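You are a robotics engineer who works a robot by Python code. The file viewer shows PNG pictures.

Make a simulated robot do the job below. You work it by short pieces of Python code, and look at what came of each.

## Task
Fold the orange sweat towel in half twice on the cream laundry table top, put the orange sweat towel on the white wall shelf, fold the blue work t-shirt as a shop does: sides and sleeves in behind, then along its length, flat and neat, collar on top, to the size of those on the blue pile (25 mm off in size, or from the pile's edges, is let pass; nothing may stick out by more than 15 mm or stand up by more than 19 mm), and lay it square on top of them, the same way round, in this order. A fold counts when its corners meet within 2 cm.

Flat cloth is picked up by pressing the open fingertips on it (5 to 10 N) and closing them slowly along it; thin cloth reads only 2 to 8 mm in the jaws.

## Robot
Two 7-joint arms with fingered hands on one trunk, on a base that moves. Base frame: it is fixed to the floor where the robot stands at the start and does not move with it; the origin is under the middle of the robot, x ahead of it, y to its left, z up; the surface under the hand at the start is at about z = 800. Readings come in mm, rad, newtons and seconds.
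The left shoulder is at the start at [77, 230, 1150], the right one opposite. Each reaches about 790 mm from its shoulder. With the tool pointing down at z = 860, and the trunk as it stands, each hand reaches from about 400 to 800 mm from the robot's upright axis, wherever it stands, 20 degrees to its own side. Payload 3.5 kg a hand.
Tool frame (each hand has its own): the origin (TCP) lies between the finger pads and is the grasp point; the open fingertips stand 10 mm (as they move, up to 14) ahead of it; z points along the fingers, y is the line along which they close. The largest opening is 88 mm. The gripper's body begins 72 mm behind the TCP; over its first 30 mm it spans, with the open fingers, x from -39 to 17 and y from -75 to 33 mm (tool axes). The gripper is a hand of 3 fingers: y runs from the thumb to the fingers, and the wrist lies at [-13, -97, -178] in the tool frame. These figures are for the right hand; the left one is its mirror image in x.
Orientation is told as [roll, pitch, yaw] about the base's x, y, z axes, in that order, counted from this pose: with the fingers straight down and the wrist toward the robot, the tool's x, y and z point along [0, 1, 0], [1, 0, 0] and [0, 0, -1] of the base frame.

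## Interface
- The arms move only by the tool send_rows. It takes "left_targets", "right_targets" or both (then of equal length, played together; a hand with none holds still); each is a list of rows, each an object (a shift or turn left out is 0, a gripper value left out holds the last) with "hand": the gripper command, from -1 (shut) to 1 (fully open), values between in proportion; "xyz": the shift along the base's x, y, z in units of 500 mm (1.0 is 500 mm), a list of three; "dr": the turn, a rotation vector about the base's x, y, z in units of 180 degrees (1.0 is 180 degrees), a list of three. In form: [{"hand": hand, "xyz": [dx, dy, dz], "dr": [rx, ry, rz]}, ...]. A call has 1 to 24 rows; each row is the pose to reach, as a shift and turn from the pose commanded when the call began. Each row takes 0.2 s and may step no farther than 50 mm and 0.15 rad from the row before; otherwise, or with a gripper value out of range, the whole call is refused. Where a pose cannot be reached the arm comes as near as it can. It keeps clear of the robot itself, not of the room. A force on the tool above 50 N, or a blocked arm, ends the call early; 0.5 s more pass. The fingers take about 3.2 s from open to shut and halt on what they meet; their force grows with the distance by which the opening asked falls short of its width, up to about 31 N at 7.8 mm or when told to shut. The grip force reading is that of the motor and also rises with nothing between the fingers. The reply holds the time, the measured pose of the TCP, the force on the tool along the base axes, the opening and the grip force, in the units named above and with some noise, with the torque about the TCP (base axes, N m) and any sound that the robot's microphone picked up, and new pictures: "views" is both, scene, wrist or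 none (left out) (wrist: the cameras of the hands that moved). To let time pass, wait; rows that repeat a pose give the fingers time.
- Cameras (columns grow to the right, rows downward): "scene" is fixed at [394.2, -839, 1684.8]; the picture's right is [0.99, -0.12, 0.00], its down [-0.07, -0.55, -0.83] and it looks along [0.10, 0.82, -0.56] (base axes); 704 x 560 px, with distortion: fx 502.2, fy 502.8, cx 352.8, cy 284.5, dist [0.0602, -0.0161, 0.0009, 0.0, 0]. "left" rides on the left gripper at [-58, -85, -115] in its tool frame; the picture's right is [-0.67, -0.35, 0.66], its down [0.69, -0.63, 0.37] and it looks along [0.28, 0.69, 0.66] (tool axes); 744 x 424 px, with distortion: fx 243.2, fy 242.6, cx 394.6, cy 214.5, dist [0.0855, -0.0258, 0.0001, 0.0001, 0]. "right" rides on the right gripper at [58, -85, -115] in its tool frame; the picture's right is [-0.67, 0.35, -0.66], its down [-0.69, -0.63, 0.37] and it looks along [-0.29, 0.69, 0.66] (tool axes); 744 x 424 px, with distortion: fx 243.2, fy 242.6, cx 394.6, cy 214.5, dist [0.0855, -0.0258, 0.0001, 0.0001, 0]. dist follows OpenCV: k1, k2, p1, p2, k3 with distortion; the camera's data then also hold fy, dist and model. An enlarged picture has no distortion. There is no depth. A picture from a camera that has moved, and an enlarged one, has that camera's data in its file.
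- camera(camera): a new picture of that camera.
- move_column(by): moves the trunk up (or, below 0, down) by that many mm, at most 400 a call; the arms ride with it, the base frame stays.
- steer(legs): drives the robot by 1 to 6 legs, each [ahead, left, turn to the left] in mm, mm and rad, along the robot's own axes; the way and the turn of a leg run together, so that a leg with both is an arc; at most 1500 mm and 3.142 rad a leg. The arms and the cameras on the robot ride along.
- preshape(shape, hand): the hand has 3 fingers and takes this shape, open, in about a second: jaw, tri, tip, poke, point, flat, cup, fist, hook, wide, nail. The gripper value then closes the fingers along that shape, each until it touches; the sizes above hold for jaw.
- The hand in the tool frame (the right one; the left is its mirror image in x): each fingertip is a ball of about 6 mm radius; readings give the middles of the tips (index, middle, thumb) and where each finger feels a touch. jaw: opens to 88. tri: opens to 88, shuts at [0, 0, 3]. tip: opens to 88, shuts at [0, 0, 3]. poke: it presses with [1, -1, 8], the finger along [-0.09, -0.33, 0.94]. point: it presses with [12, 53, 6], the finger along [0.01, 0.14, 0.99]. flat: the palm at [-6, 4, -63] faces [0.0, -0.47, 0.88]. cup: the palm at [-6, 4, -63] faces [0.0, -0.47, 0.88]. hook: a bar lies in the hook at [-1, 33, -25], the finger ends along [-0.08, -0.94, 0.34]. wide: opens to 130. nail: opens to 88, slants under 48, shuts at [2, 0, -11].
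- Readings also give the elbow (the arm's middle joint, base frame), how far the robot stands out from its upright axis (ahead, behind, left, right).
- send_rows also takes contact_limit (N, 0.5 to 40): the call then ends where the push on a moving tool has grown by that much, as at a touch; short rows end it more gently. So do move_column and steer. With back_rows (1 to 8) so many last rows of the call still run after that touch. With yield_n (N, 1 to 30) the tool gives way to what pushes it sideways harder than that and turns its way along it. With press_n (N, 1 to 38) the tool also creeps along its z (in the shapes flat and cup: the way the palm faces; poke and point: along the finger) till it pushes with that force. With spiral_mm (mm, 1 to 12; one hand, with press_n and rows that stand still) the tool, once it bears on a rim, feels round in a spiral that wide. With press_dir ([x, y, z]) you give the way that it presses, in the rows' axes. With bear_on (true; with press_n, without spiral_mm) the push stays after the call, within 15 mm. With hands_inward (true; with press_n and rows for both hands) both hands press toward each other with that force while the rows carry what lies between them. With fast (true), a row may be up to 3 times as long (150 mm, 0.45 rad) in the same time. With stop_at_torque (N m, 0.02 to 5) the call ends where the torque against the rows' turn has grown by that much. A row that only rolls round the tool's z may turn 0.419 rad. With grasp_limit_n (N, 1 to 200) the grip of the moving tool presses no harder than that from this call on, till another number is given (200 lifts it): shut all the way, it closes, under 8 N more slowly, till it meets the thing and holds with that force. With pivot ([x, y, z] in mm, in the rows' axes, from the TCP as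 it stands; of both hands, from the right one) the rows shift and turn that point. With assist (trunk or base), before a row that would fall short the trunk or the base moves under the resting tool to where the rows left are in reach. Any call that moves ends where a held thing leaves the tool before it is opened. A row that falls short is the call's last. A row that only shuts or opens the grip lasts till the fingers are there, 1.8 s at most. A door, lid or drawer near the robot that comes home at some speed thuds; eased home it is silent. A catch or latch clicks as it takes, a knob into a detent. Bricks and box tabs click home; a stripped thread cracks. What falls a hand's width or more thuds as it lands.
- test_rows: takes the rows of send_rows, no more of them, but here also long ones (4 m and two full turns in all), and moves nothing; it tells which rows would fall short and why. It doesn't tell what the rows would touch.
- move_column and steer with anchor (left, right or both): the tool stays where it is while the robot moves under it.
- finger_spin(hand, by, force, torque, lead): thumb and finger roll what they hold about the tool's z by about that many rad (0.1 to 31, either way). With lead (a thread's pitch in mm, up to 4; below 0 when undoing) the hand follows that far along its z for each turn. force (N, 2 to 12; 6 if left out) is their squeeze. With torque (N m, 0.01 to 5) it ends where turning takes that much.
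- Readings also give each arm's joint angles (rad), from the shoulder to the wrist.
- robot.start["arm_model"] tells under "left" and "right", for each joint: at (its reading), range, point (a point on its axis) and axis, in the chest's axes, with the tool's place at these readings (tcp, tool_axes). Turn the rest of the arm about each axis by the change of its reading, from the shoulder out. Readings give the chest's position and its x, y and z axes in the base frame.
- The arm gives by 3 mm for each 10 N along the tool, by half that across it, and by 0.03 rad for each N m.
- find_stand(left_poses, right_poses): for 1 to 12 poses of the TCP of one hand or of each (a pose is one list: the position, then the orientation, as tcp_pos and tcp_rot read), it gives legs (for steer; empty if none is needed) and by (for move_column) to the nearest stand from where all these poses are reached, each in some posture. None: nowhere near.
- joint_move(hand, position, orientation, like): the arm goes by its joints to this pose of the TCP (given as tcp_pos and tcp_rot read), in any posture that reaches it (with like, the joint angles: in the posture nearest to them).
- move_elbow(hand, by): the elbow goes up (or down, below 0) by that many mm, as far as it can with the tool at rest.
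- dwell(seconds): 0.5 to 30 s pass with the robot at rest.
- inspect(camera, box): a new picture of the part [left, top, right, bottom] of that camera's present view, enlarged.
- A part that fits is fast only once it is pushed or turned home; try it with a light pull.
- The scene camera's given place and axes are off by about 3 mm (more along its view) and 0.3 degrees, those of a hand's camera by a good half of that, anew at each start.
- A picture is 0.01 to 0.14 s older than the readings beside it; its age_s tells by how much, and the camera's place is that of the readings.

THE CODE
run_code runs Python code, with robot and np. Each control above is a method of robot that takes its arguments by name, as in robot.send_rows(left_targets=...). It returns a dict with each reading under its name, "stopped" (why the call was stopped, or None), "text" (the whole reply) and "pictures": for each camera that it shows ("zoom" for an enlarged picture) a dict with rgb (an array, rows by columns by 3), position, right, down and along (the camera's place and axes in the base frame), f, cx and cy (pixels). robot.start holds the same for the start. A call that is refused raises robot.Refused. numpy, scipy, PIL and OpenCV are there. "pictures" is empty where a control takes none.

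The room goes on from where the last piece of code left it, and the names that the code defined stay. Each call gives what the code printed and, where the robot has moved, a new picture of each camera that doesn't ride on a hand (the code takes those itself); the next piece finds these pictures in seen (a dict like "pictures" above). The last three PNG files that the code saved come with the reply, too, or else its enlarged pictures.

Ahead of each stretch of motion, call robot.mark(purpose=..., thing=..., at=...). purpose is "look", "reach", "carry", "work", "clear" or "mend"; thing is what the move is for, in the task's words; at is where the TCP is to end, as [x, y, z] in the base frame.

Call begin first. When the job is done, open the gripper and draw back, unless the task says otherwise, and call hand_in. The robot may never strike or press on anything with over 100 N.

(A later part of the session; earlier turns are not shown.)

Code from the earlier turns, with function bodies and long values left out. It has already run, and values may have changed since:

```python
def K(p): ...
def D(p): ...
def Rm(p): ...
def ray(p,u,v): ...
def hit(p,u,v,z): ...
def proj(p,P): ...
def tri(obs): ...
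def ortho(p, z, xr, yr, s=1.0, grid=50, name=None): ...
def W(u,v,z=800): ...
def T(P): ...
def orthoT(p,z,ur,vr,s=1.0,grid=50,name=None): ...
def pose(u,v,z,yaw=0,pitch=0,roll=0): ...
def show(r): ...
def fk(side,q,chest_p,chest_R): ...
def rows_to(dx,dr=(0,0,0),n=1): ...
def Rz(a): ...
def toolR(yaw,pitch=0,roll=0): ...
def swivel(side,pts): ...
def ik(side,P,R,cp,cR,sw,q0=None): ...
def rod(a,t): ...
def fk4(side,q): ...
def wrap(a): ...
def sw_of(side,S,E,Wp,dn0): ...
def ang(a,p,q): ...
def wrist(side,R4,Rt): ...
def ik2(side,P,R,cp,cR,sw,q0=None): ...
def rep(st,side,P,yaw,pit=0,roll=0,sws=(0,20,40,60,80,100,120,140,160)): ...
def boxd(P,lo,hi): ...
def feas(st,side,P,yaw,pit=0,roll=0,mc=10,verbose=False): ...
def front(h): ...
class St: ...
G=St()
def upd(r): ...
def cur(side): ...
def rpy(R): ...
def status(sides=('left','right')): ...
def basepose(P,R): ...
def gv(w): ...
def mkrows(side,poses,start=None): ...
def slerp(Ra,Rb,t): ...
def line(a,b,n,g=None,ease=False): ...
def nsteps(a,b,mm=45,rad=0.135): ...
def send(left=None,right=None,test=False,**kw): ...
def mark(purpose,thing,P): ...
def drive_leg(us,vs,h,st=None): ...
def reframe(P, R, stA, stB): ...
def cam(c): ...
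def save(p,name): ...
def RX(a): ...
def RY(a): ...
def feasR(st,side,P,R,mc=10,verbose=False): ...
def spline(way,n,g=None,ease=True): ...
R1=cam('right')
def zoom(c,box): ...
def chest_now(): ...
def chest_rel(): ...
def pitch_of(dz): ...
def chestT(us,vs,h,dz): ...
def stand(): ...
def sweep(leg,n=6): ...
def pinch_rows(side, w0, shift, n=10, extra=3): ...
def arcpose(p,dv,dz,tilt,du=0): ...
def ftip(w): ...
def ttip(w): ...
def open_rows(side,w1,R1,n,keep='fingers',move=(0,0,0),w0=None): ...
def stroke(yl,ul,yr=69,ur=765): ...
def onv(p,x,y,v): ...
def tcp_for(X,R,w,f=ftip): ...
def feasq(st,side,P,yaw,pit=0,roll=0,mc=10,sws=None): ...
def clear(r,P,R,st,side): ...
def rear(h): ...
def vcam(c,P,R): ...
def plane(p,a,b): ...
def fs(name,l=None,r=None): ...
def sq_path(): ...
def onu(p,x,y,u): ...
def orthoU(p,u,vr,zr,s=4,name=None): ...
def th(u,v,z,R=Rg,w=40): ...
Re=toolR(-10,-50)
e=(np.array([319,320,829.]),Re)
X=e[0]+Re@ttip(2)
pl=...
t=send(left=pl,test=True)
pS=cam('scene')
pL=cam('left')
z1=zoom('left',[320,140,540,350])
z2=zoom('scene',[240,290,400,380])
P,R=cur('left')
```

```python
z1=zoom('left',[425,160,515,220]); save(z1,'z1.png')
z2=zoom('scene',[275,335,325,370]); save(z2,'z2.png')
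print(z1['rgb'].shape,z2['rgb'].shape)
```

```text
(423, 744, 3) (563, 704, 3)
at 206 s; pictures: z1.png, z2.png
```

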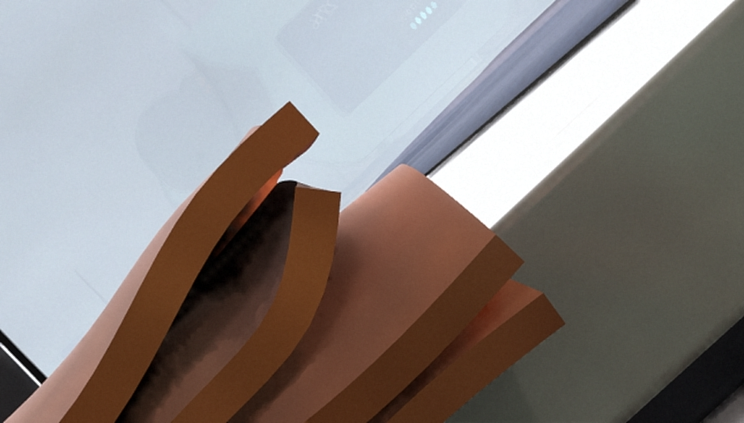

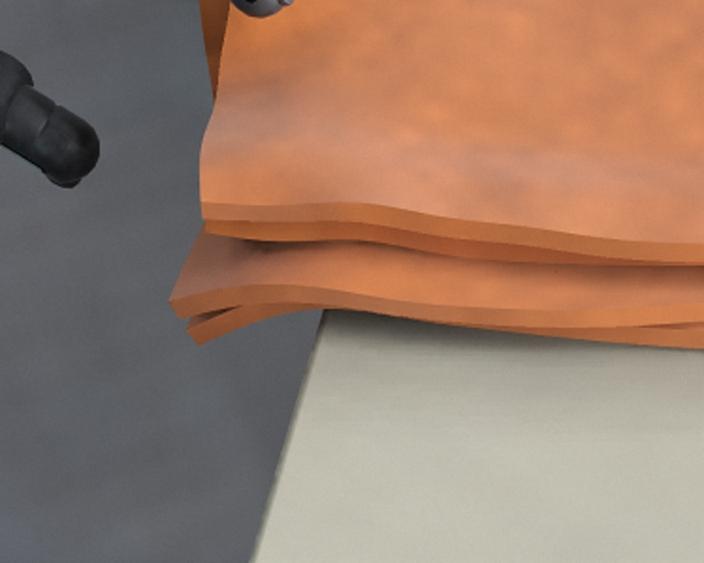

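```python
cs=[((304,117),(203,212)),((319,189),(206,228)),((508,247),(175,309)),((553,308),(194,337))]
C=[]
for a,b in cs:
    r=tri([(z1,*a),(z2,*b)]); print(r)
    C.append(T(r[0]) if isinstance(r,tuple) else T(r))
C=np.array(C); print(np.round(C,1))
print(np.round(np.linalg.norm(C[:,None]-C[None],axis=2),1))
```

```text
(array([353.60957024, 167.23096524, 822.05223633]), [0.1, 0.1])
(array([353.88916717, 170.80189143, 815.73056802]), [0.4, 0.4])
(array([346.87212053, 165.45824071, 800.56341931]), [0.2, 0.2])
(array([349.87533745, 165.27599233, 793.47198874]), [0.2, 0.2])
[[306.9 242.5 822.1]
 [306.4 246.  815.7]
 [300.8 239.2 800.6]
 [303.7 239.7 793.5]]
[[ 0.   7.3 22.6 28.9]
 [ 7.3  0.  17.5 23.3]
 [22.6 17.5  0.   7.7]
 [28.9 23.3  7.7  0. ]]
at 206 s; pictures: none, as the robot has not moved
```

```python
st=stand()
for yaw in (-10,0,10):
  for pit in (-55,-65,-75):
    R=toolR(yaw,pit); 
    print(yaw,pit,[feasq(st,'left',tcp_for(X,R,w),yaw,pit,sws=range(-15,121,15)) for X,w in (((341,310,822),88),((378,310,822),88),((328,295,822),14))])
print(swivel('left') if True else '')
R1=toolR(-3,-65)
rows=open_rows('left',88,R1,5,keep='fingers',move=(28,10,3))
t=send(left=rows,test=True)
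```

```text
-10 -55 [[0, 15, 30, 45, 60, 105, 120], ['s-985', 0, 15, 30, 45, 60, 105, 120], [0, 15, 30, 45, 60, 105]]
-10 -65 [['s-985', 0, 15, 30, 45, 105, 120], ['s-985', 0, 15, 30, 45, 90, 105, 120], ['s-985', 0, 15, 30, 45, 105, 120]]
-10 -75 [[0, 15, 90, 105, 120], ['s-985', 0, 15, 30, 90, 105, 120], [0, 15, 90, 105, 120]]
0 -55 [['s-985', 0, 15, 30, 45, 60, 105], ['s-985', 0, 15, 30, 45, 60, 105, 120], ['s-985', 0, 15, 30, 45, 60, 105]]
0 -65 [['s-985', 0, 15, 30, 45, 90, 105, 120], ['s-985', 0, 15, 30, 45, 90, 105, 120], ['s-985', 0, 15, 30, 45, 90, 105]]
0 -75 [['s-985', 0, 15, 30, 90, 105, 120], ['s-985', 0, 15, 30, 90, 105, 120], ['s-985', 0, 15, 30, 90, 105, 120]]
10 -55 [['s-985', 0, 15, 30, 45, 60, 105], ['s-985', 0, 15, 30, 45, 60, 's90'], ['s-985', 0, 15, 30, 45, 60, 's75', 's90']]
10 -65 [['s-985', 15, 30, 45, 90, 105], ['s-985', 15, 30, 45, 90], ['s-985', 0, 15, 30, 45, 60, 90, 105]]
10 -75 [[30, 75, 90, 105, 120], [15, 30, 75, 90], [30, 45, 90, 105]]
Traceback (most recent call last):
  File "code104", line 6, in <module>
    print(swivel('left') if True else '')
          ~~~~~~^^^^^^^^
TypeError: swivel() missing 1 required positional argument: 'pts'
at 206 s; pictures: none, as the robot has not moved
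```

```python
R1=toolR(-3,-62)
rows=open_rows('left',88,R1,5,keep='fingers',move=(28,10,2))
t=send(left=rows,test=True)
if 'every row' in t['text']:
    mark('reach','orange sweat towel',rows[-1][0])
    send(left=rows+[rows[-1]]); status(['left'])
    P,R=cur('left'); print(P+R@ftip(88),P+R@ttip(88)); print(G.r['text'])
    z1=zoom('left',[300,110,560,360]); save(z1,'z1.png')
    z2=zoom('scene',[240,290,400,380]); save(z2,'z2.png')
```

```text
every row is in reach
t 207.6 stopped None stand [  32.8 -212.6    2.4 -117. ]
  left [315.5 311.  792.2] rpy [ -0.1 -61.9  -3.1] F [ 1.  -0.6  1.1] w 87.6 gf 0.1 el [ 28.  77. 697.] q [-0.02  0.06  1.37  2.05  2.44 -1.46 -0.75]
[341.83091613 309.61660036 835.14849542] [293.60411531 312.23056973 746.89486747]
time_s: 207.6
left_tcp_pos: [377.4, 232.1, 792.2]
left_tcp_rot: [-0.002, -1.08, -0.281]
left_force: [0.8, -0.8, 1.1]
left_torque: [-0.24, -0.08, 0.22]
left_grip_width: 87.6
left_gripper_force: 0.1
left_shape: jaw
left_fingertips: [[-5.6, 49.4, 2.4], [8.9, 49.8, 2.9], [0.0, -50.3, 1.0]]
left_joint angles: [-0.023, 0.065, 1.372, 2.049, 2.44, -1.459, -0.749]
left_elbow: [45.0, 69.0, 697.0]
right_tcp_pos: [155.1, -756.7, 928.9]
right_tcp_rot: [-0.136, 0.632, -1.011]
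right_force: [0.5, -3.4, -0.4]
right_torque: [0.37, 0.14, -0.17]
right_grip_width: 42.0
right_gripper_force: 0.1
right_shape: jaw
right_fingertips: [[5.1, 27.0, 3.5], [-9.0, 27.9, 2.8], [0.1, -28.0, 2.6]]
right_joint angles: [-0.998, 1.393, 1.644, 2.002, 2.756, -2.463, 1.81]
right_elbow: [-95.0, -731.0, 1048.0]
left joints allow a turn about the tool's z of: [3.491, -1.222]
trunk travel left (down, up): [-84.0, 371.0]
robot x, y, heading: [-15.9, -214.5, -0.185]
stands out: [360.0, 260.0, 600.0, 590.0]
chest position: [60.8, -228.1, 988.8]
chest axes: [[0.918, -0.1764, -0.355], [0.189, 0.982, 0.0006], [0.3485, -0.0676, 0.9349]]
stops so far: 2
at 208 s; pictures: scene, z1.png, z2.png
```

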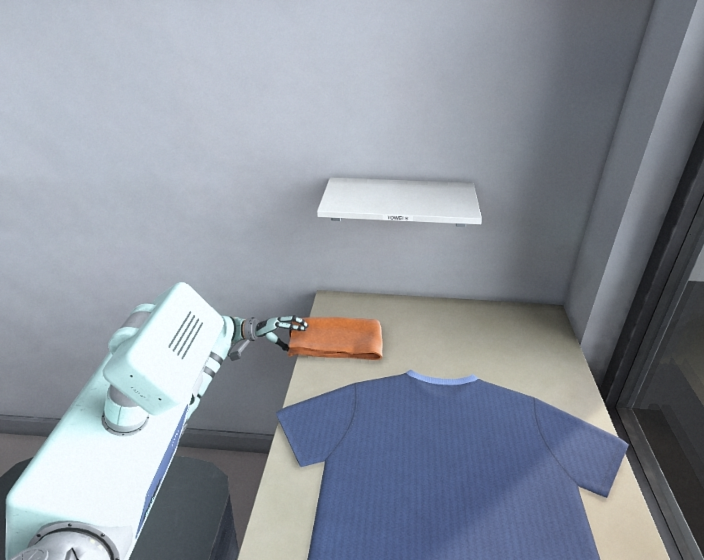

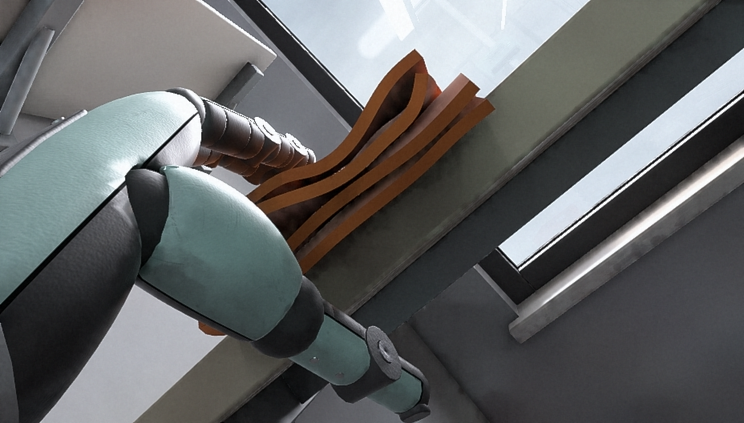

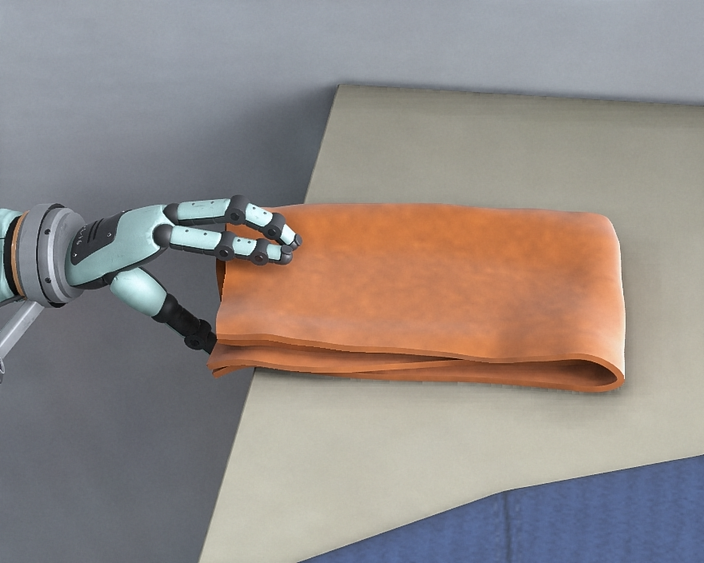

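```python
P,R=cur('left')
mark('work','orange sweat towel',P+np.array([34,0,-13]))
send(left=line((P,R),(P+np.array([0,0,-12.]),R),2)); status(['left'])
P,R=cur('left')
rows=[(P,R)]*2+line((P,R),(P+np.array([34,0,0.]),R),6)
send(left=rows,press_n=4,press_dir=[0,0,-1]); status(['left'])
P,R=cur('left'); print(P+R@ftip(88))
z1=zoom('left',[300,110,560,360]); save(z1,'z1.png')
z2=zoom('scene',[240,290,400,380]); save(z2,'z2.png')
```

```text
t 208.8 stopped None stand [  32.8 -212.6    2.4 -117. ]
  left [315.8 311.5 779.9] rpy [ -0.  -61.8  -3.2] F [ 0.4 -0.8  1.7] w 85.2 gf 0.0 el [ 31.  74. 696.] q [-0.02  0.05  1.36  2.02  2.45 -1.48 -0.78]
t 210.9 stopped None stand [  32.8 -212.6    2.4 -117. ]
  left [348.3 311.6 779.5] rpy [ -0.1 -62.1  -3.2] F [-1.1  0.3  4.1] w 84.6 gf 0.0 el [ 51.  80. 689.] q [ 0.05  0.07  1.32  2.02  2.35 -1.43 -0.78]
[374.46321363 310.16883169 822.55356629]
at 211 s; pictures: scene, z1.png, z2.png
```

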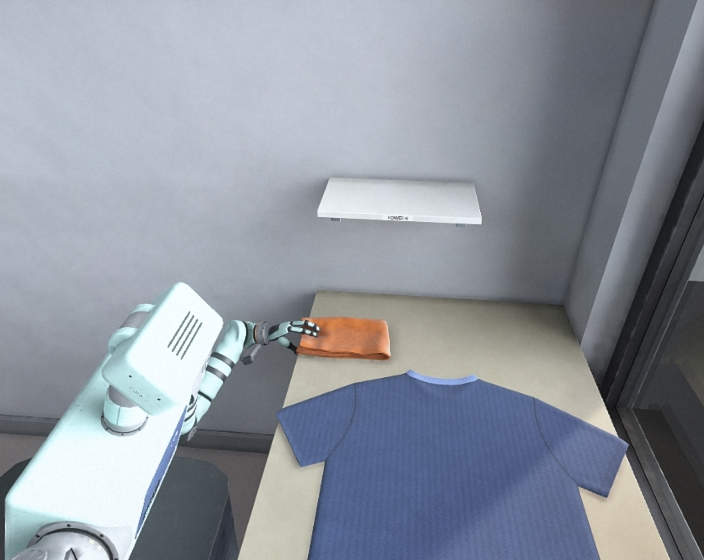

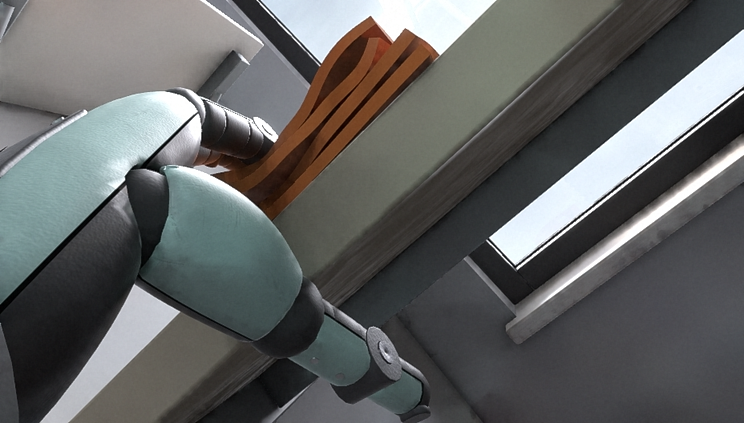

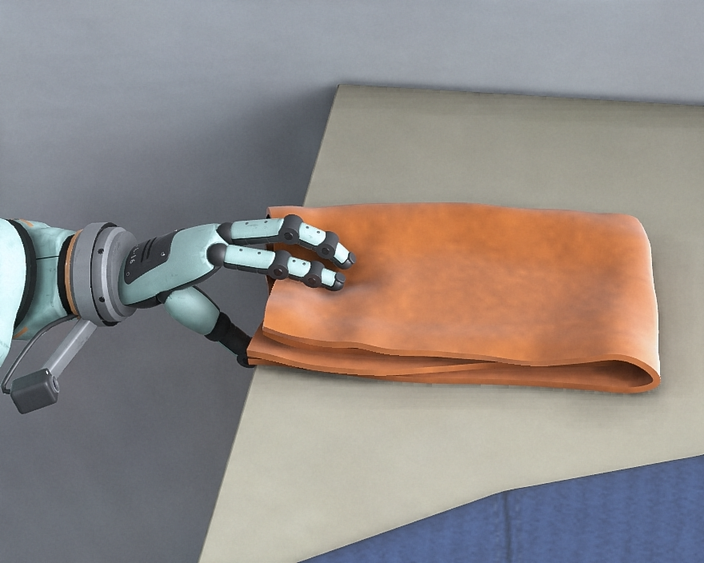

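```python
P,R=cur('left')
P1=P+np.array([11,0,-0.5]); P2=P1+np.array([-4,0,24])
mark('work','orange sweat towel',P2)
rows=line((P,R),(P1,R),3)+[(P1,R)]+line((P1,R),(P2,R),3)
send(left=rows); status(['left'])
upd(robot.dwell(seconds=1.5))
z1=zoom('left',[380,100,520,220]); save(z1,'z1.png')
z2=zoom('scene',[280,305,360,370]); save(z2,'z2.png')
```

```text
t 213.1 stopped None stand [  32.8 -212.6    2.4 -117. ]
  left [356.7 312.  800.7] rpy [ -0.1 -61.8  -3.1] F [1.8 0.7 0. ] w 86.7 gf 0.1 el [ 51.  91. 692.] q [ 0.04  0.11  1.31  2.07  2.3  -1.37 -0.72]
at 215 s; pictures: scene, z1.png, z2.png
```

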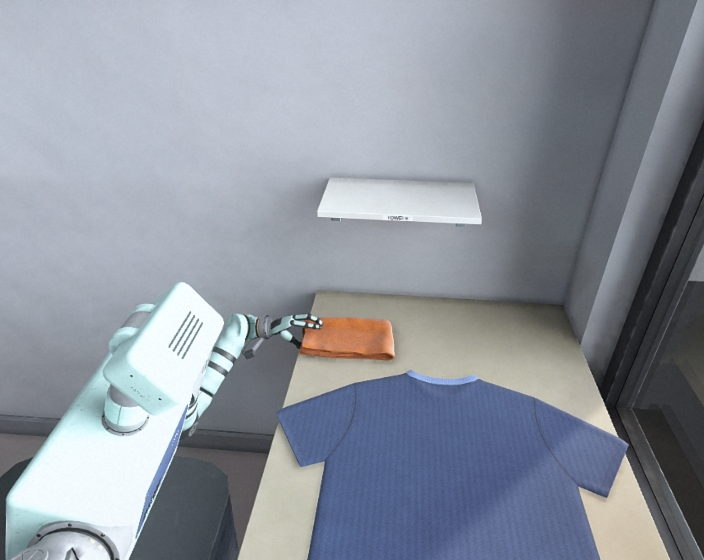

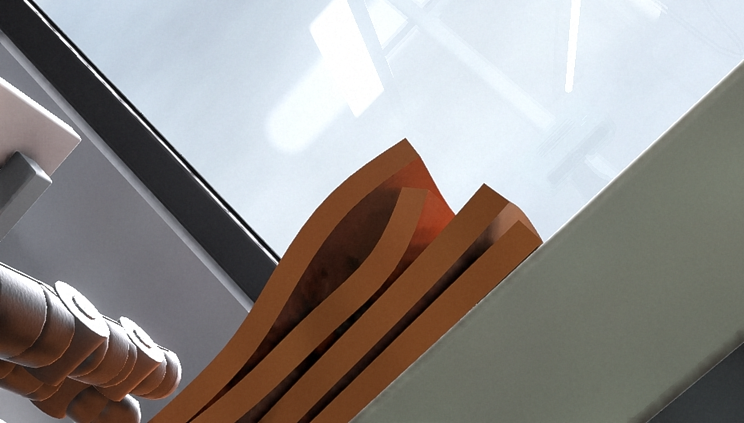

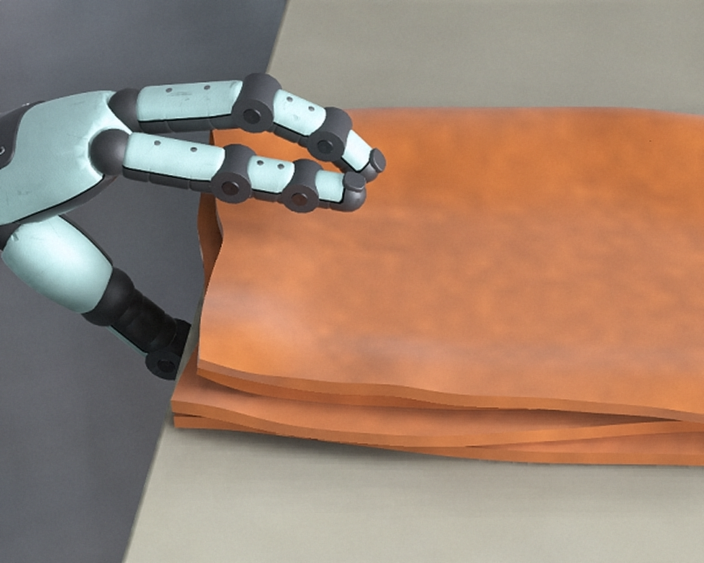

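```python
cs=[((412,148),(198,365)),((415,188),(198,377)),((496,193),(172,406)),((531,232),(175,423))]
C=[]
for a,b in cs:
    r=tri([(z1,*a),(z2,*b)]); C.append(T(r[0])); print(r[1])
C=np.array(C); print(np.round(C,1))
print(np.round(np.linalg.norm(C[:,None]-C[None],axis=2),1))
z3=zoom('scene',[280,290,420,380]); orthoT(z3,812,(300,640),(200,420),3,name='o.png')
save(cam('left'),'l.png')
```

```text
[0.5, 0.5]
[0.7, 0.7]
[0.6, 0.6]
[0.5, 0.5]
[[340.9 242.8 825.6]
 [339.8 246.  819.6]
 [332.3 241.2 809.9]
 [332.7 241.8 802.9]]
[[ 0.   6.9 17.9 24.2]
 [ 6.9  0.  13.1 18.7]
 [17.9 13.1  0.   7.1]
 [24.2 18.7  7.1  0. ]]
at 215 s; pictures: o.png, l.png
```

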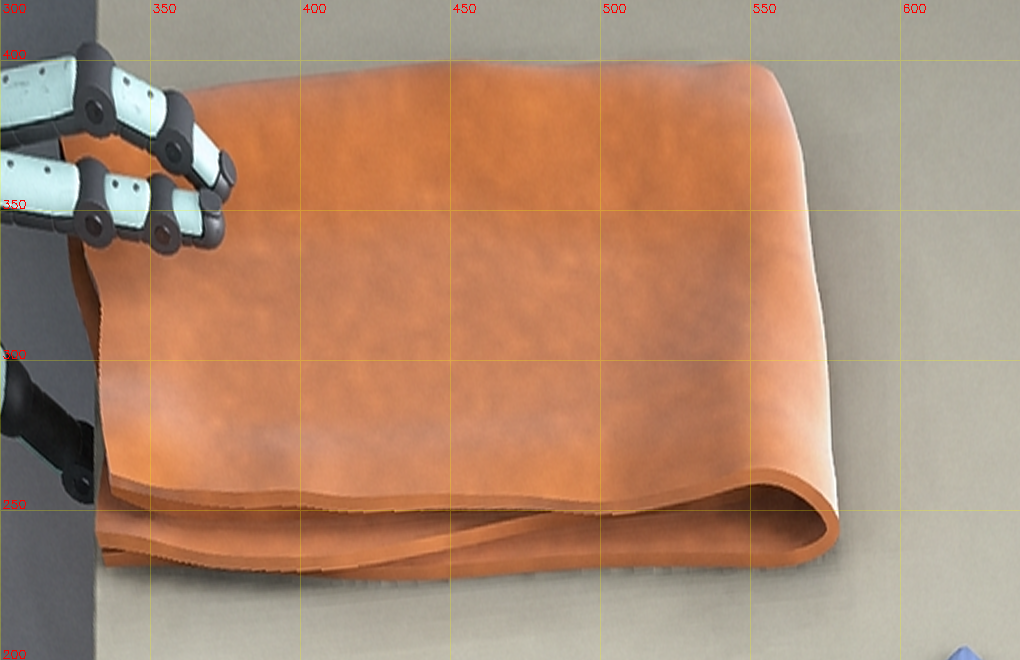

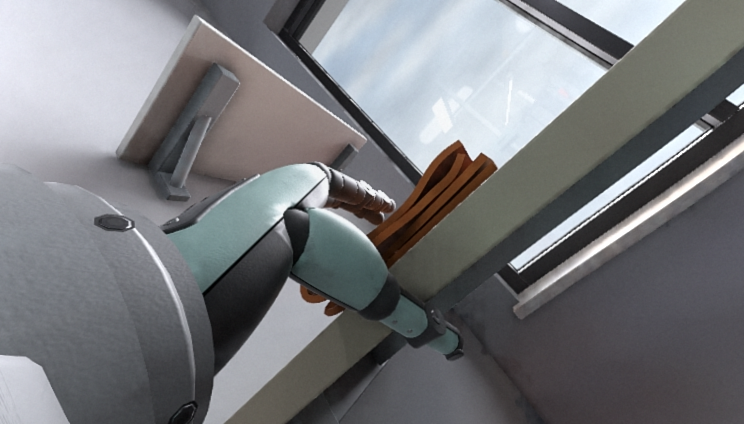

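```python
P,R=cur('left'); R2=toolR(0,-64)
Pa=tcp_for((368,293,834),R2,88); Pb=tcp_for((368,293,822),R2,88)
mark('reach','orange sweat towel',Pb)
rows=spline([(P,R),(Pa,R2),(Pb,R2)],5)
send(left=rows); status(['left'])
P,R=cur('left'); Pc=tcp_for((332,293,821.5),R2,88)
mark('work','orange sweat towel',Pc)
send(left=line((P,R),(Pc,R2),6)); status(['left'])
P,R=cur('left'); print(P+R@ftip(88))
z1=zoom('left',[300,110,560,360]); save(z1,'z1.png')
z2=zoom('scene',[240,290,400,380]); save(z2,'z2.png')
```

```text
t 215.9 stopped None stand [  32.8 -212.6    2.4 -117. ]
  left [343.3 293.4 777.8] rpy [ -0.  -64.    0.3] F [1.7 0.7 2.5] w 87.9 gf 0.1 el [ 44.  47. 689.] q [ 0.02 -0.04  1.29  2.1   2.33 -1.34 -0.87]
t 217.5 stopped None stand [  32.8 -212.6    2.4 -117. ]
  left [307.1 292.8 777.9] rpy [  0.2 -63.8  -0.3] F [ 2.2 -0.7  0.3] w 87.9 gf 0.1 el [ -5.  47. 710.] q [-0.15 -0.03  1.24  2.09  2.49 -1.29 -0.97]
[331.98629384 292.67037907 821.71952955]
at 217 s; pictures: scene, z1.png, z2.png
```

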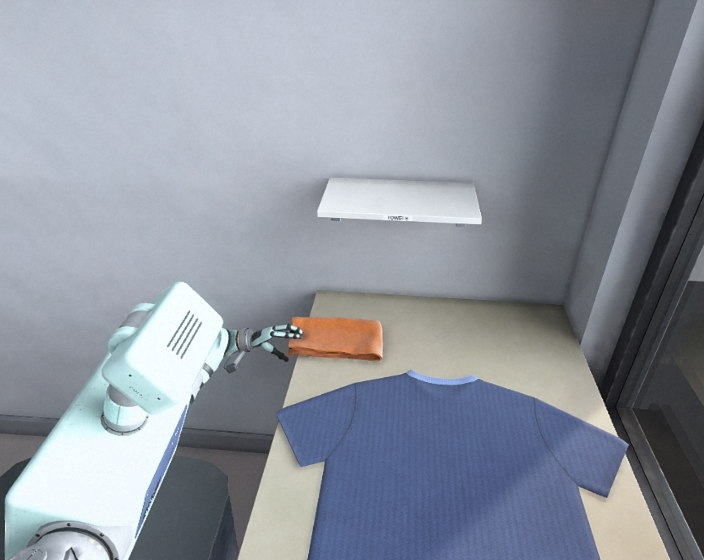

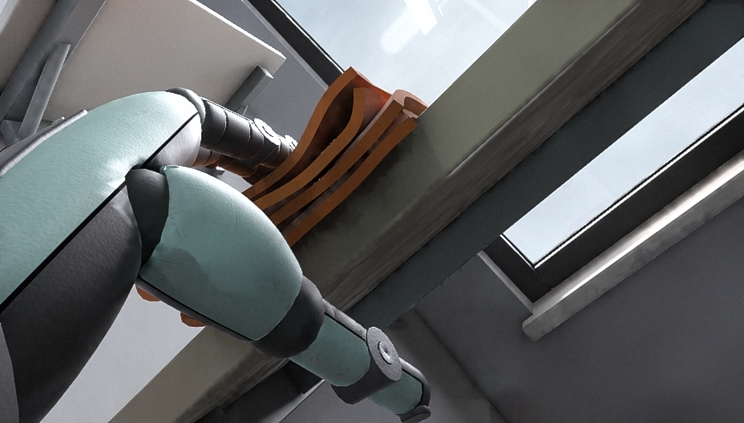

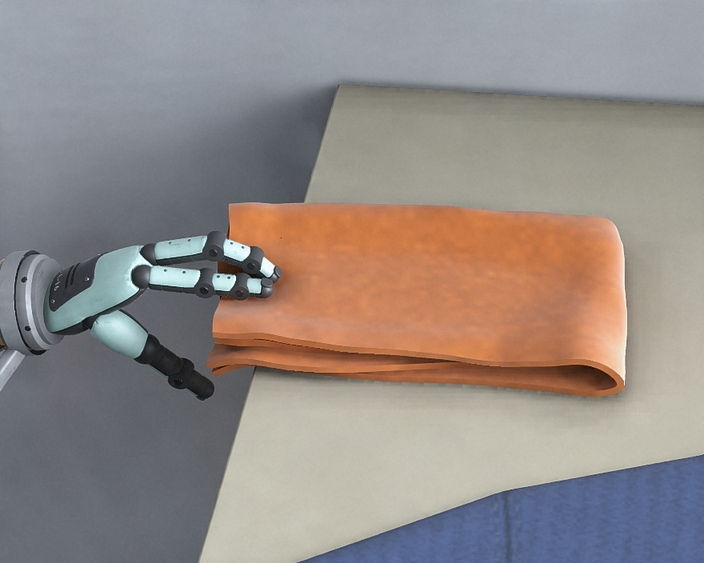

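```python
rows=open_rows('left',14,R2,15,keep='fingers',move=(-1,0,2),w0=88)
Pe=rows[-1][0]
rows+= [(Pe,R2,gv(7)),(Pe,R2,-1),(Pe,R2,-1),(Pe,R2,-1)]
mark('reach','orange sweat towel',Pe)
send(left=rows,grasp_limit_n=16); status(['left']); print(G.r['text'].split('right_tcp')[0])
z1=zoom('left',[300,110,560,360]); save(z1,'z1.png')
z2=zoom('scene',[240,290,400,380]); save(z2,'z2.png')
```

```text
t 222.1 stopped None stand [  32.8 -212.6    2.4 -117. ]
  left [322.8 293.  813.2] rpy [ -0.7 -64.3   0.5] F [ 1.7 -0.4  2.9] w 8.7 gf 15.6 el [ -5.  65. 711.] q [-0.15  0.03  1.24  2.17  2.42 -1.19 -0.87]
time_s: 222.1
left_tcp_pos: [380.4, 212.9, 813.2]
left_tcp_rot: [-0.012, -1.122, -0.218]
left_force: [1.6, -0.8, 2.9]
left_mean force: [1.61, -0.74, 2.45]
left_torque: [-0.02, -0.11, -0.04]
left_grip_width: 8.7
left_gripper_force: 15.6
left_shape: jaw
left_fingertips: [[-4.7, 8.9, 2.5], [9.5, 10.4, 3.7], [-1.4, -10.0, 0.8]]
left_joint angles: [-0.148, 0.031, 1.239, 2.173, 2.416, -1.189, -0.873]
left_elbow: [10.0, 64.0, 711.0]
at 222 s; pictures: scene, z1.png, z2.png
```

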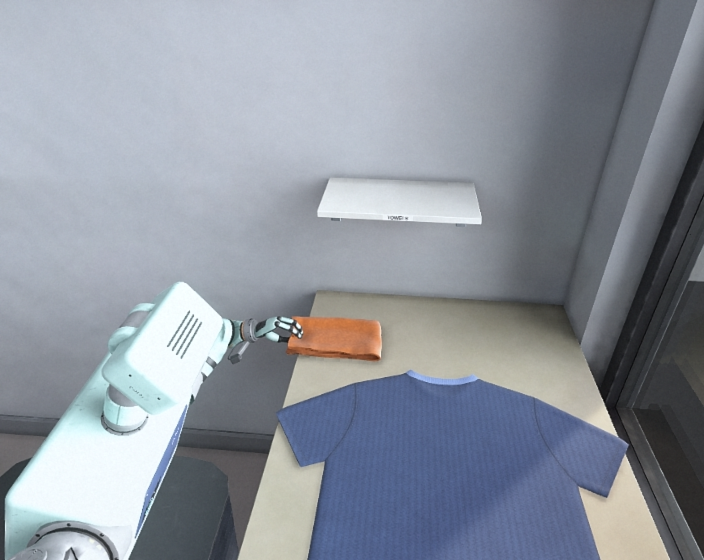

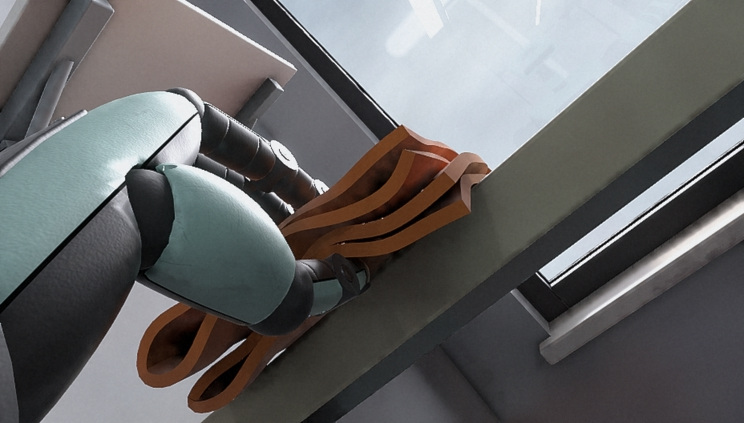

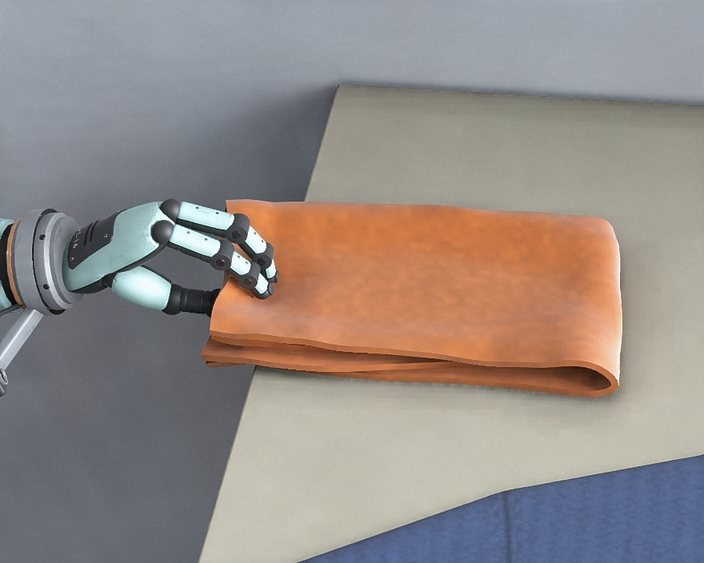

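```python
way=[((630,425,1425),-45),((560,425,1330),-48),((490,425,1240),-52),((445,425,1192),-55)]
for us,vs,h in ((33,-213,2.4),(110,-210,2.4),(110,-150,2.4),(90,-110,0)):
  for dz in (100,200,280):
    for yaw in (8,):
      print((us,vs,dz),yaw,[feasq((us,vs,h,dz),'left',P,yaw,p,sws=range(0,106,15)) for P,p in way])
```

```text
(33, -213, 100) 8 [[], [0, 15, 30, 45, 60, 75, 's90'], [0, 15, 30, 45, 60, 's75', 's90', 's105'], [0, 15, 30, 45, 60, 's75', 's90', 's105']]
(33, -213, 200) 8 [[0, 15, 30, 45, 60, 75, 90], [0, 15, 30, 45, 60, 's75', 's90'], [0, 15, 30, 45, 's60', 's75', 's90', 's105'], [0, 15, 30, 45, 's60', 's90', 105]]
(33, -213, 280) 8 [[0, 15, 30, 45, 60, 75, 's90'], [0, 15, 30, 45, 60, 's75', 's90', 's105'], [0, 15, 30, 45, 's60', 's90', 105], [0, 15, 30, 45, 's60', 90, 105]]
(110, -210, 100) 8 [[0, 15, 30, 45, 60, 75, 90], [0, 15, 30, 45, 60, 75, 's90'], [0, 15, 30, 45, 60, 's75', 's90'], [0, 15, 30, 45, 60, 's75', 's90']]
(110, -210, 200) 8 [[0, 15, 30, 45, 60, 75, 90, 's105'], [0, 15, 30, 45, 60, 75, 's90', 's105'], [0, 15, 30, 45, 60, 's75', 's90', 's105'], [0, 15, 30, 45, 60, 's90', 105]]
(110, -210, 280) 8 [[0, 15, 30, 45, 60, 75, 's90', 's105'], [0, 15, 30, 45, 60, 's75', 's90', 's105'], [0, 15, 30, 45, 's60', 's90', 105], [0, 15, 30, 45, 60, 90, 105]]
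(110, -150, 100) 8 [[0, 15, 30, 45, 60, 75, 90], [0, 15, 30, 45, 60, 75, 's90'], [0, 15, 30, 45, 60, 's75', 's90'], [0, 15, 30, 45, 60, 's75', 's90']]
(110, -150, 200) 8 [[0, 15, 30, 45, 60, 75, 90], [0, 15, 30, 45, 60, 75, 's90'], [0, 15, 30, 45, 60, 's75', 's90', 's105'], [0, 15, 30, 45, 's60', 's75']]
(110, -150, 280) 8 [[0, 15, 30, 45, 60, 75, 's90', 's105'], [0, 15, 30, 45, 60, 's75', 's90', 's105'], [0, 15, 30, 45, 's60', 's75', 's90'], [0, 15, 30, 45, 's60', 's75']]
(90, -110, 100) 8 [[15, 30, 45, 60, 75, 90], [0, 15, 30, 45, 60, 75, 90], [0, 15, 30, 45, 60, 75, 's90'], [0, 15, 30, 45, 60, 's75']]
(90, -110, 200) 8 [[0, 15, 30, 45, 60, 75, 90], [0, 15, 30, 45, 60, 75, 90], [0, 15, 30, 45, 60, 's75', 's90'], [0, 15, 30, 45, 's60', 's75', 's90', 105]]
(90, -110, 280) 8 [[0, 15, 30, 45, 60, 75, 90, 's105'], [0, 15, 30, 45, 60, 75, 's90', 105], [0, 15, 30, 45, 's60', 's75', 's90', 105], [0, 15, 30, 's45', 's60', 's75', 90]]
at 222 s; pictures: none, as the robot has not moved
```

```python
P,R=cur('left')
way=[(P,R),((365,285,890),toolR(2,-57)),((378,255,985),toolR(5,-50)),((355,220,1075),toolR(8,-45))]
rows=spline(way,14)
t=send(left=rows,test=True)
if 'every row' in t['text']:
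    mark('carry','orange sweat towel',(445,425,1192))
    send(left=rows); status(['left'])
    z2=zoom('scene',[230,200,430,380]); save(z2,'z2.png'); save(cam('left'),'l.png')
```

```text
left hand would fall short: row 8, 9, 10, 11, 12, 13, 14 (row 8: joint 4 at its end (1 is at the shoulder); short by 9.0 mm and 0.017 rad; the last pose is in reach with the trunk moved by -50.0 mm; with assist the robot looks for a place from which the rows are in reach)
at 222 s; pictures: scene
```

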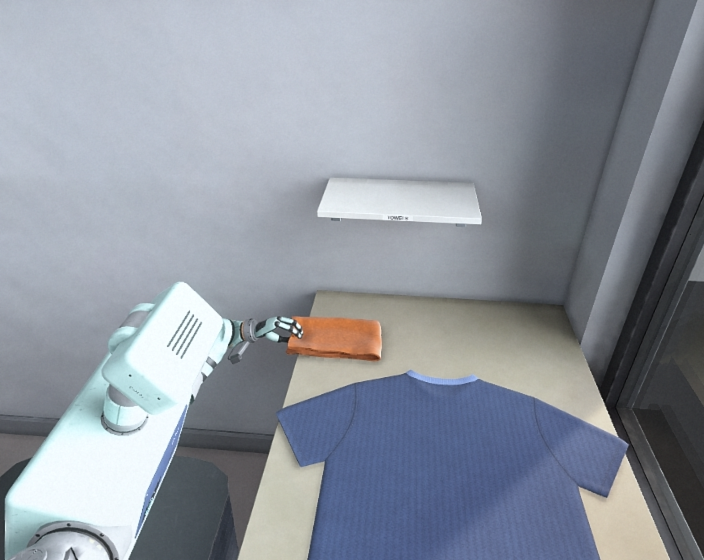

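```python
mark('carry','orange sweat towel',(445,425,1192))
r=upd(robot.move_column(by=305)); print(r['text'].split('\n')[0]); status(['left','right'])
z2=zoom('scene',[200,170,440,380]); save(z2,'z2.png'); save(cam('left'),'l.png')
```

```text
time_s: 226.6
t 226.6 stopped None stand [  32.8 -212.6    2.4  188. ]
  left [ 321.7  292.3 1116.8] rpy [ -0.6 -64.1   0.4] F [ 1.2 -0.9 -0.6] w 6.3 gf 16.1 el [ -54.   90. 1032.] q [-0.32  0.15  0.9   2.04  2.14 -0.98 -0.99]
  right [ 320.  -702.3 1233.5] rpy [ -7.9  36.2 -45. ] F [ 1.4 -2.1 -0.4] w 42.0 gf 0.1 el [  63. -739. 1405.] q [-0.96  1.8   1.09  1.75  2.52 -2.15  1.63]
at 227 s; pictures: scene, z2.png, l.png
```

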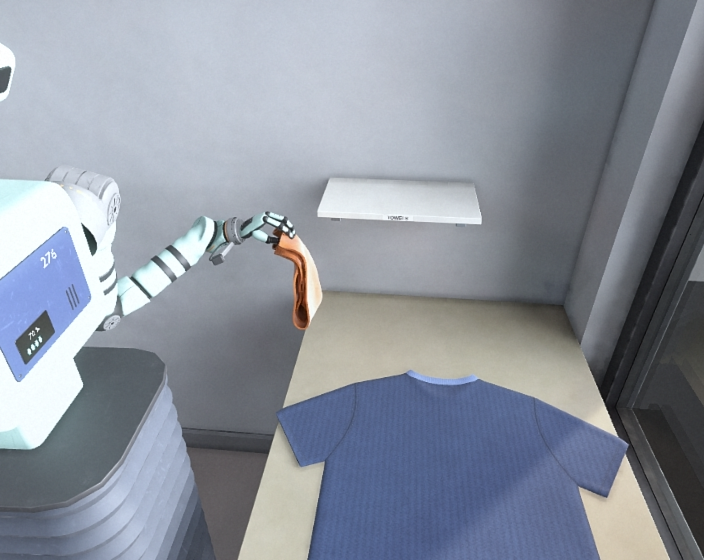

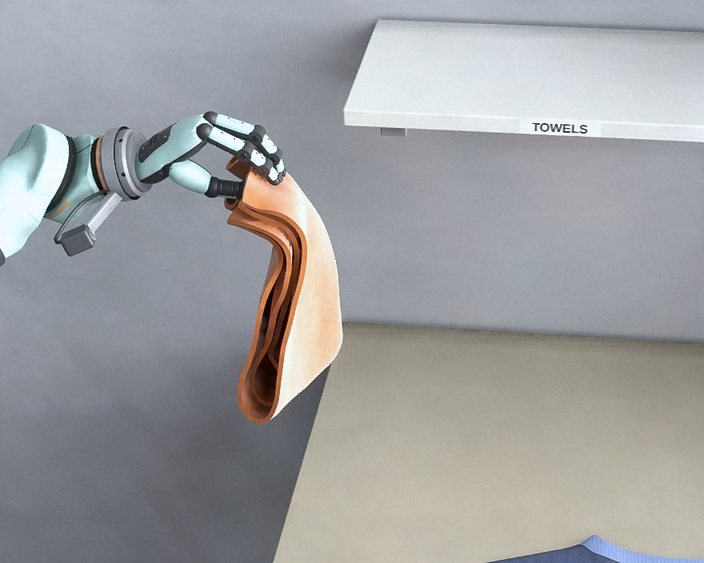

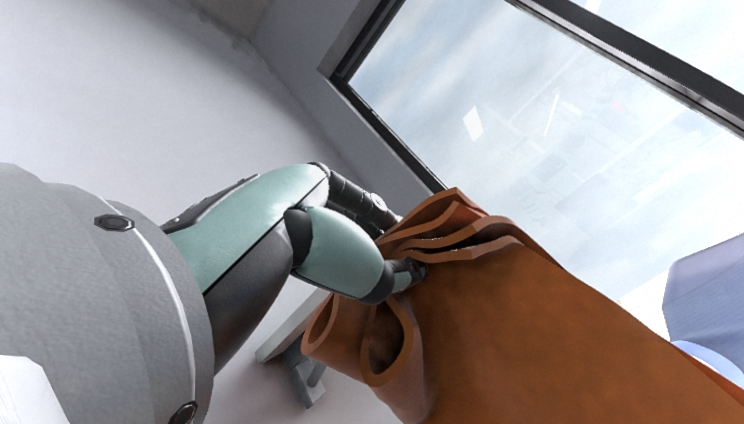

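```python
for v in (205,220,240): print('near bottom',v,np.round(onv(z2,258,423,v)))
for v in (345,360,380): print('far bottom',v,np.round(onv(z2,338,360,v)), np.round(onv(z2,342,310,v)))
P,R=cur('left')
way=[(P,R),((300,305,1210),toolR(3,-55)),((305,320,1340),toolR(6,-48)),((350,350,1425),toolR(8,-45)),((450,390,1440),toolR(8,-45)),((625,425,1432),toolR(8,-45))]
rows=spline(way,22)
t=send(left=rows,test=True); print(t['text'])
```

```text
near bottom 205 [312. 205. 918.]
near bottom 220 [307. 220. 906.]
near bottom 240 [302. 240. 889.]
far bottom 345 [360. 345. 891.] [367. 345. 951.]
far bottom 360 [357. 360. 880.] [364. 360. 941.]
far bottom 380 [353. 380. 865.] [360. 380. 927.]
every row is in reach
every row is in reach
left fingertips at the last pose, as now bent (base frame): [[714.0, 267.0, 1436.0], [715.0, 281.0, 1436.0], [700.0, 272.0, 1424.0]]
at 230 s; pictures: scene
```

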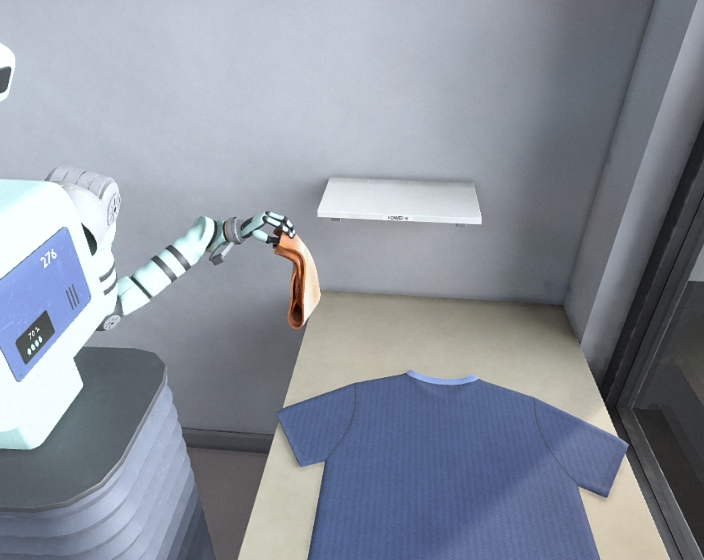

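```python
way[-1]=((630,420,1425),toolR(8,-45))
rows=spline(way,24)
t=send(left=rows,test=True)
if 'every row' in t['text']:
    send(left=rows); status(['left'])
    z2=zoom('scene',[300,20,520,240]); save(z2,'z2.png'); save(cam('left'),'l.png')
```

```text
every row is in reach
t 236.2 stopped None stand [  32.8 -212.6    2.4  188. ]
  left [ 632.2  420.2 1425.3] rpy [ -0.1 -45.1   8. ] F [ 1.   1.6 -0.3] w 6.0 gf 16.1 el [ 210.  286. 1351.] q [ 1.12  1.3  -0.3   0.85  1.66 -0.83 -0.12]
at 237 s; pictures: scene, z2.png, l.png
```

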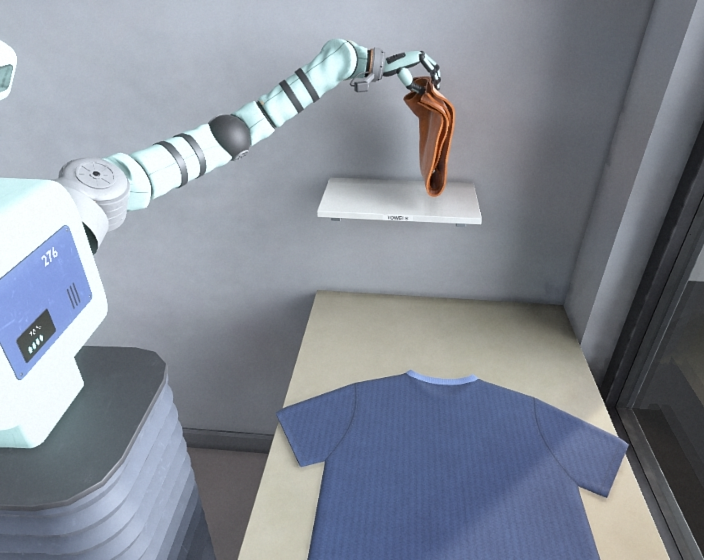

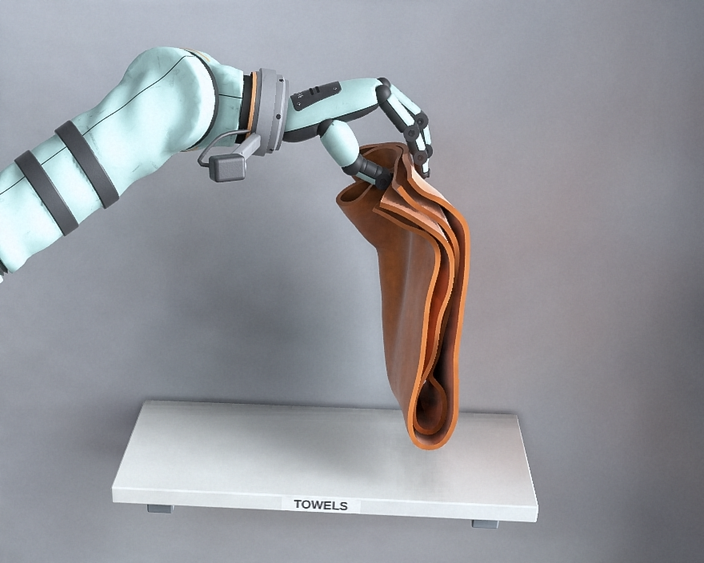

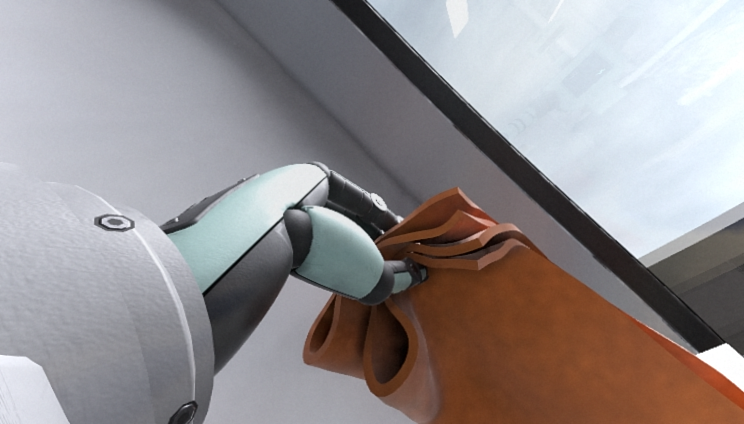

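```python
P,R=cur('left')
way=[(P,R),((628,426,1392),toolR(7,-46)),((575,425,1320),toolR(5,-50)),((505,422,1248),toolR(4,-54)),((458,420,1207),toolR(3,-57)),((440,419,1194),toolR(3,-58))]
rows=spline(way,18)
t=send(left=rows,test=True)
if 'every row' in t['text']:
    send(left=rows); status(['left'])
    z2=zoom('scene',[280,120,480,240]); save(z2,'z2.png'); save(cam('left'),'l.png')
    orthoT(z2,1180,(340,780),(300,560),2,name='o.png')
```

```text
every row is in reach
t 243.0 stopped None stand [  32.8 -212.6    2.4  188. ]
  left [ 438.   418.5 1194.5] rpy [  0.4 -57.7   2.8] F [1.3 0.8 1.4] w 6.0 gf 16.1 el [   4.  269. 1132.] q [-0.17  0.86  0.66  1.59  2.08 -0.59 -0.85]
at 243 s; pictures: scene, z2.png, l.png, o.png
```

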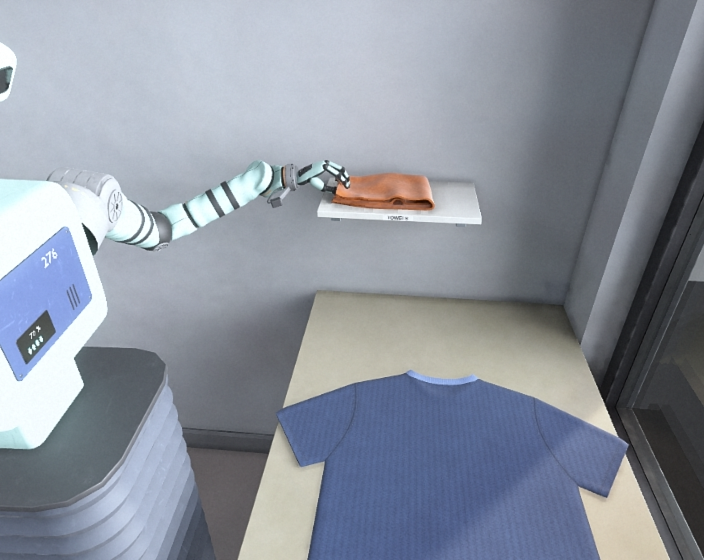

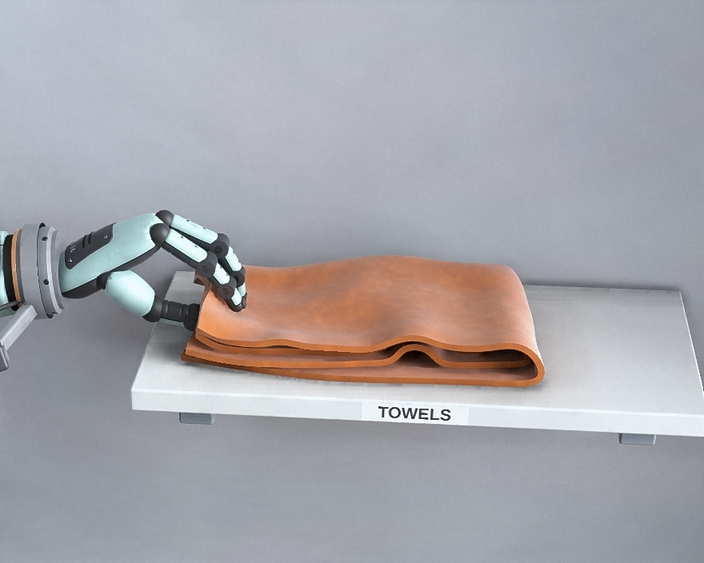

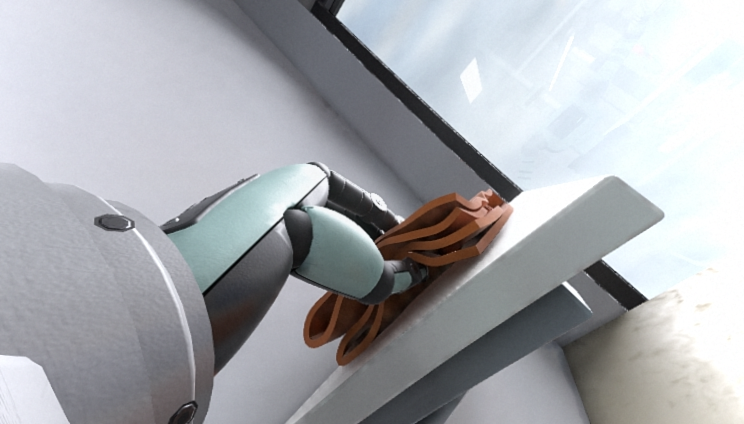

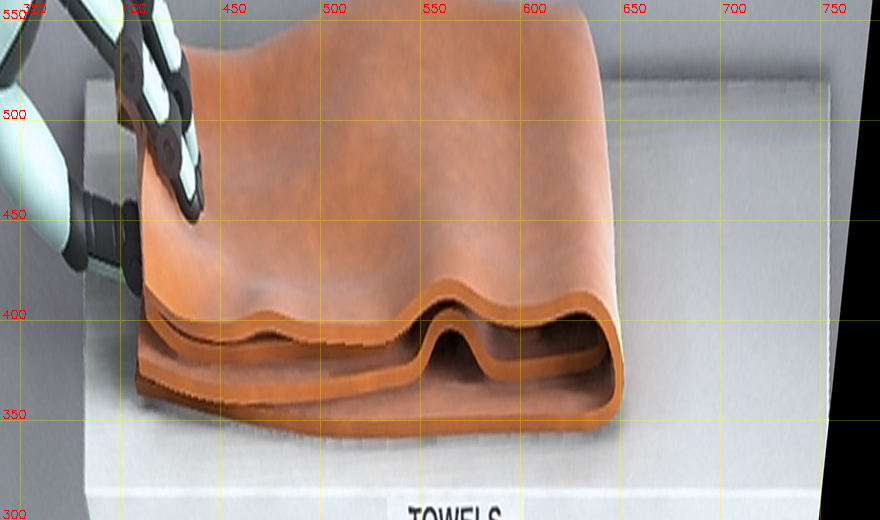

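```python
R3=toolR(3,-67)
rows=open_rows('left',46,R3,8,keep='thumb',move=(0,0,-3),w0=6)
Pe=rows[-1][0]
rows+=[(Pe,R3,gv(46)),(Pe+np.array([-35,0,0]),R3,gv(46)),(Pe+np.array([-80,0,0]),R3,gv(46)),(Pe+np.array([-115,-5,0]),R3,gv(46))]
t=send(left=rows,test=True)
if 'every row' in t['text']:
    mark('clear','orange sweat towel',rows[-1][0])
    send(left=rows,grasp_limit_n=200); status(['left'])
    z2=zoom('scene',[290,150,450,230]); save(z2,'z2.png'); pL=cam('left'); save(pL,'l.png')
    orthoT(z2,1171,(340,780),(300,560),2,name='o.png')
```

```text
every row is in reach
t 246.7 stopped None stand [  32.8 -212.6    2.4  188. ]
  left [ 329.9  414.7 1210. ] rpy [ -0.3 -67.2   3.2] F [0.5 0.  1. ] w 44.4 gf 0.1 el [ -54.  217. 1095.] q [-0.33  0.62  0.95  1.76  2.37 -0.8  -1.  ]
at 247 s; pictures: scene, z2.png, l.png, o.png
```

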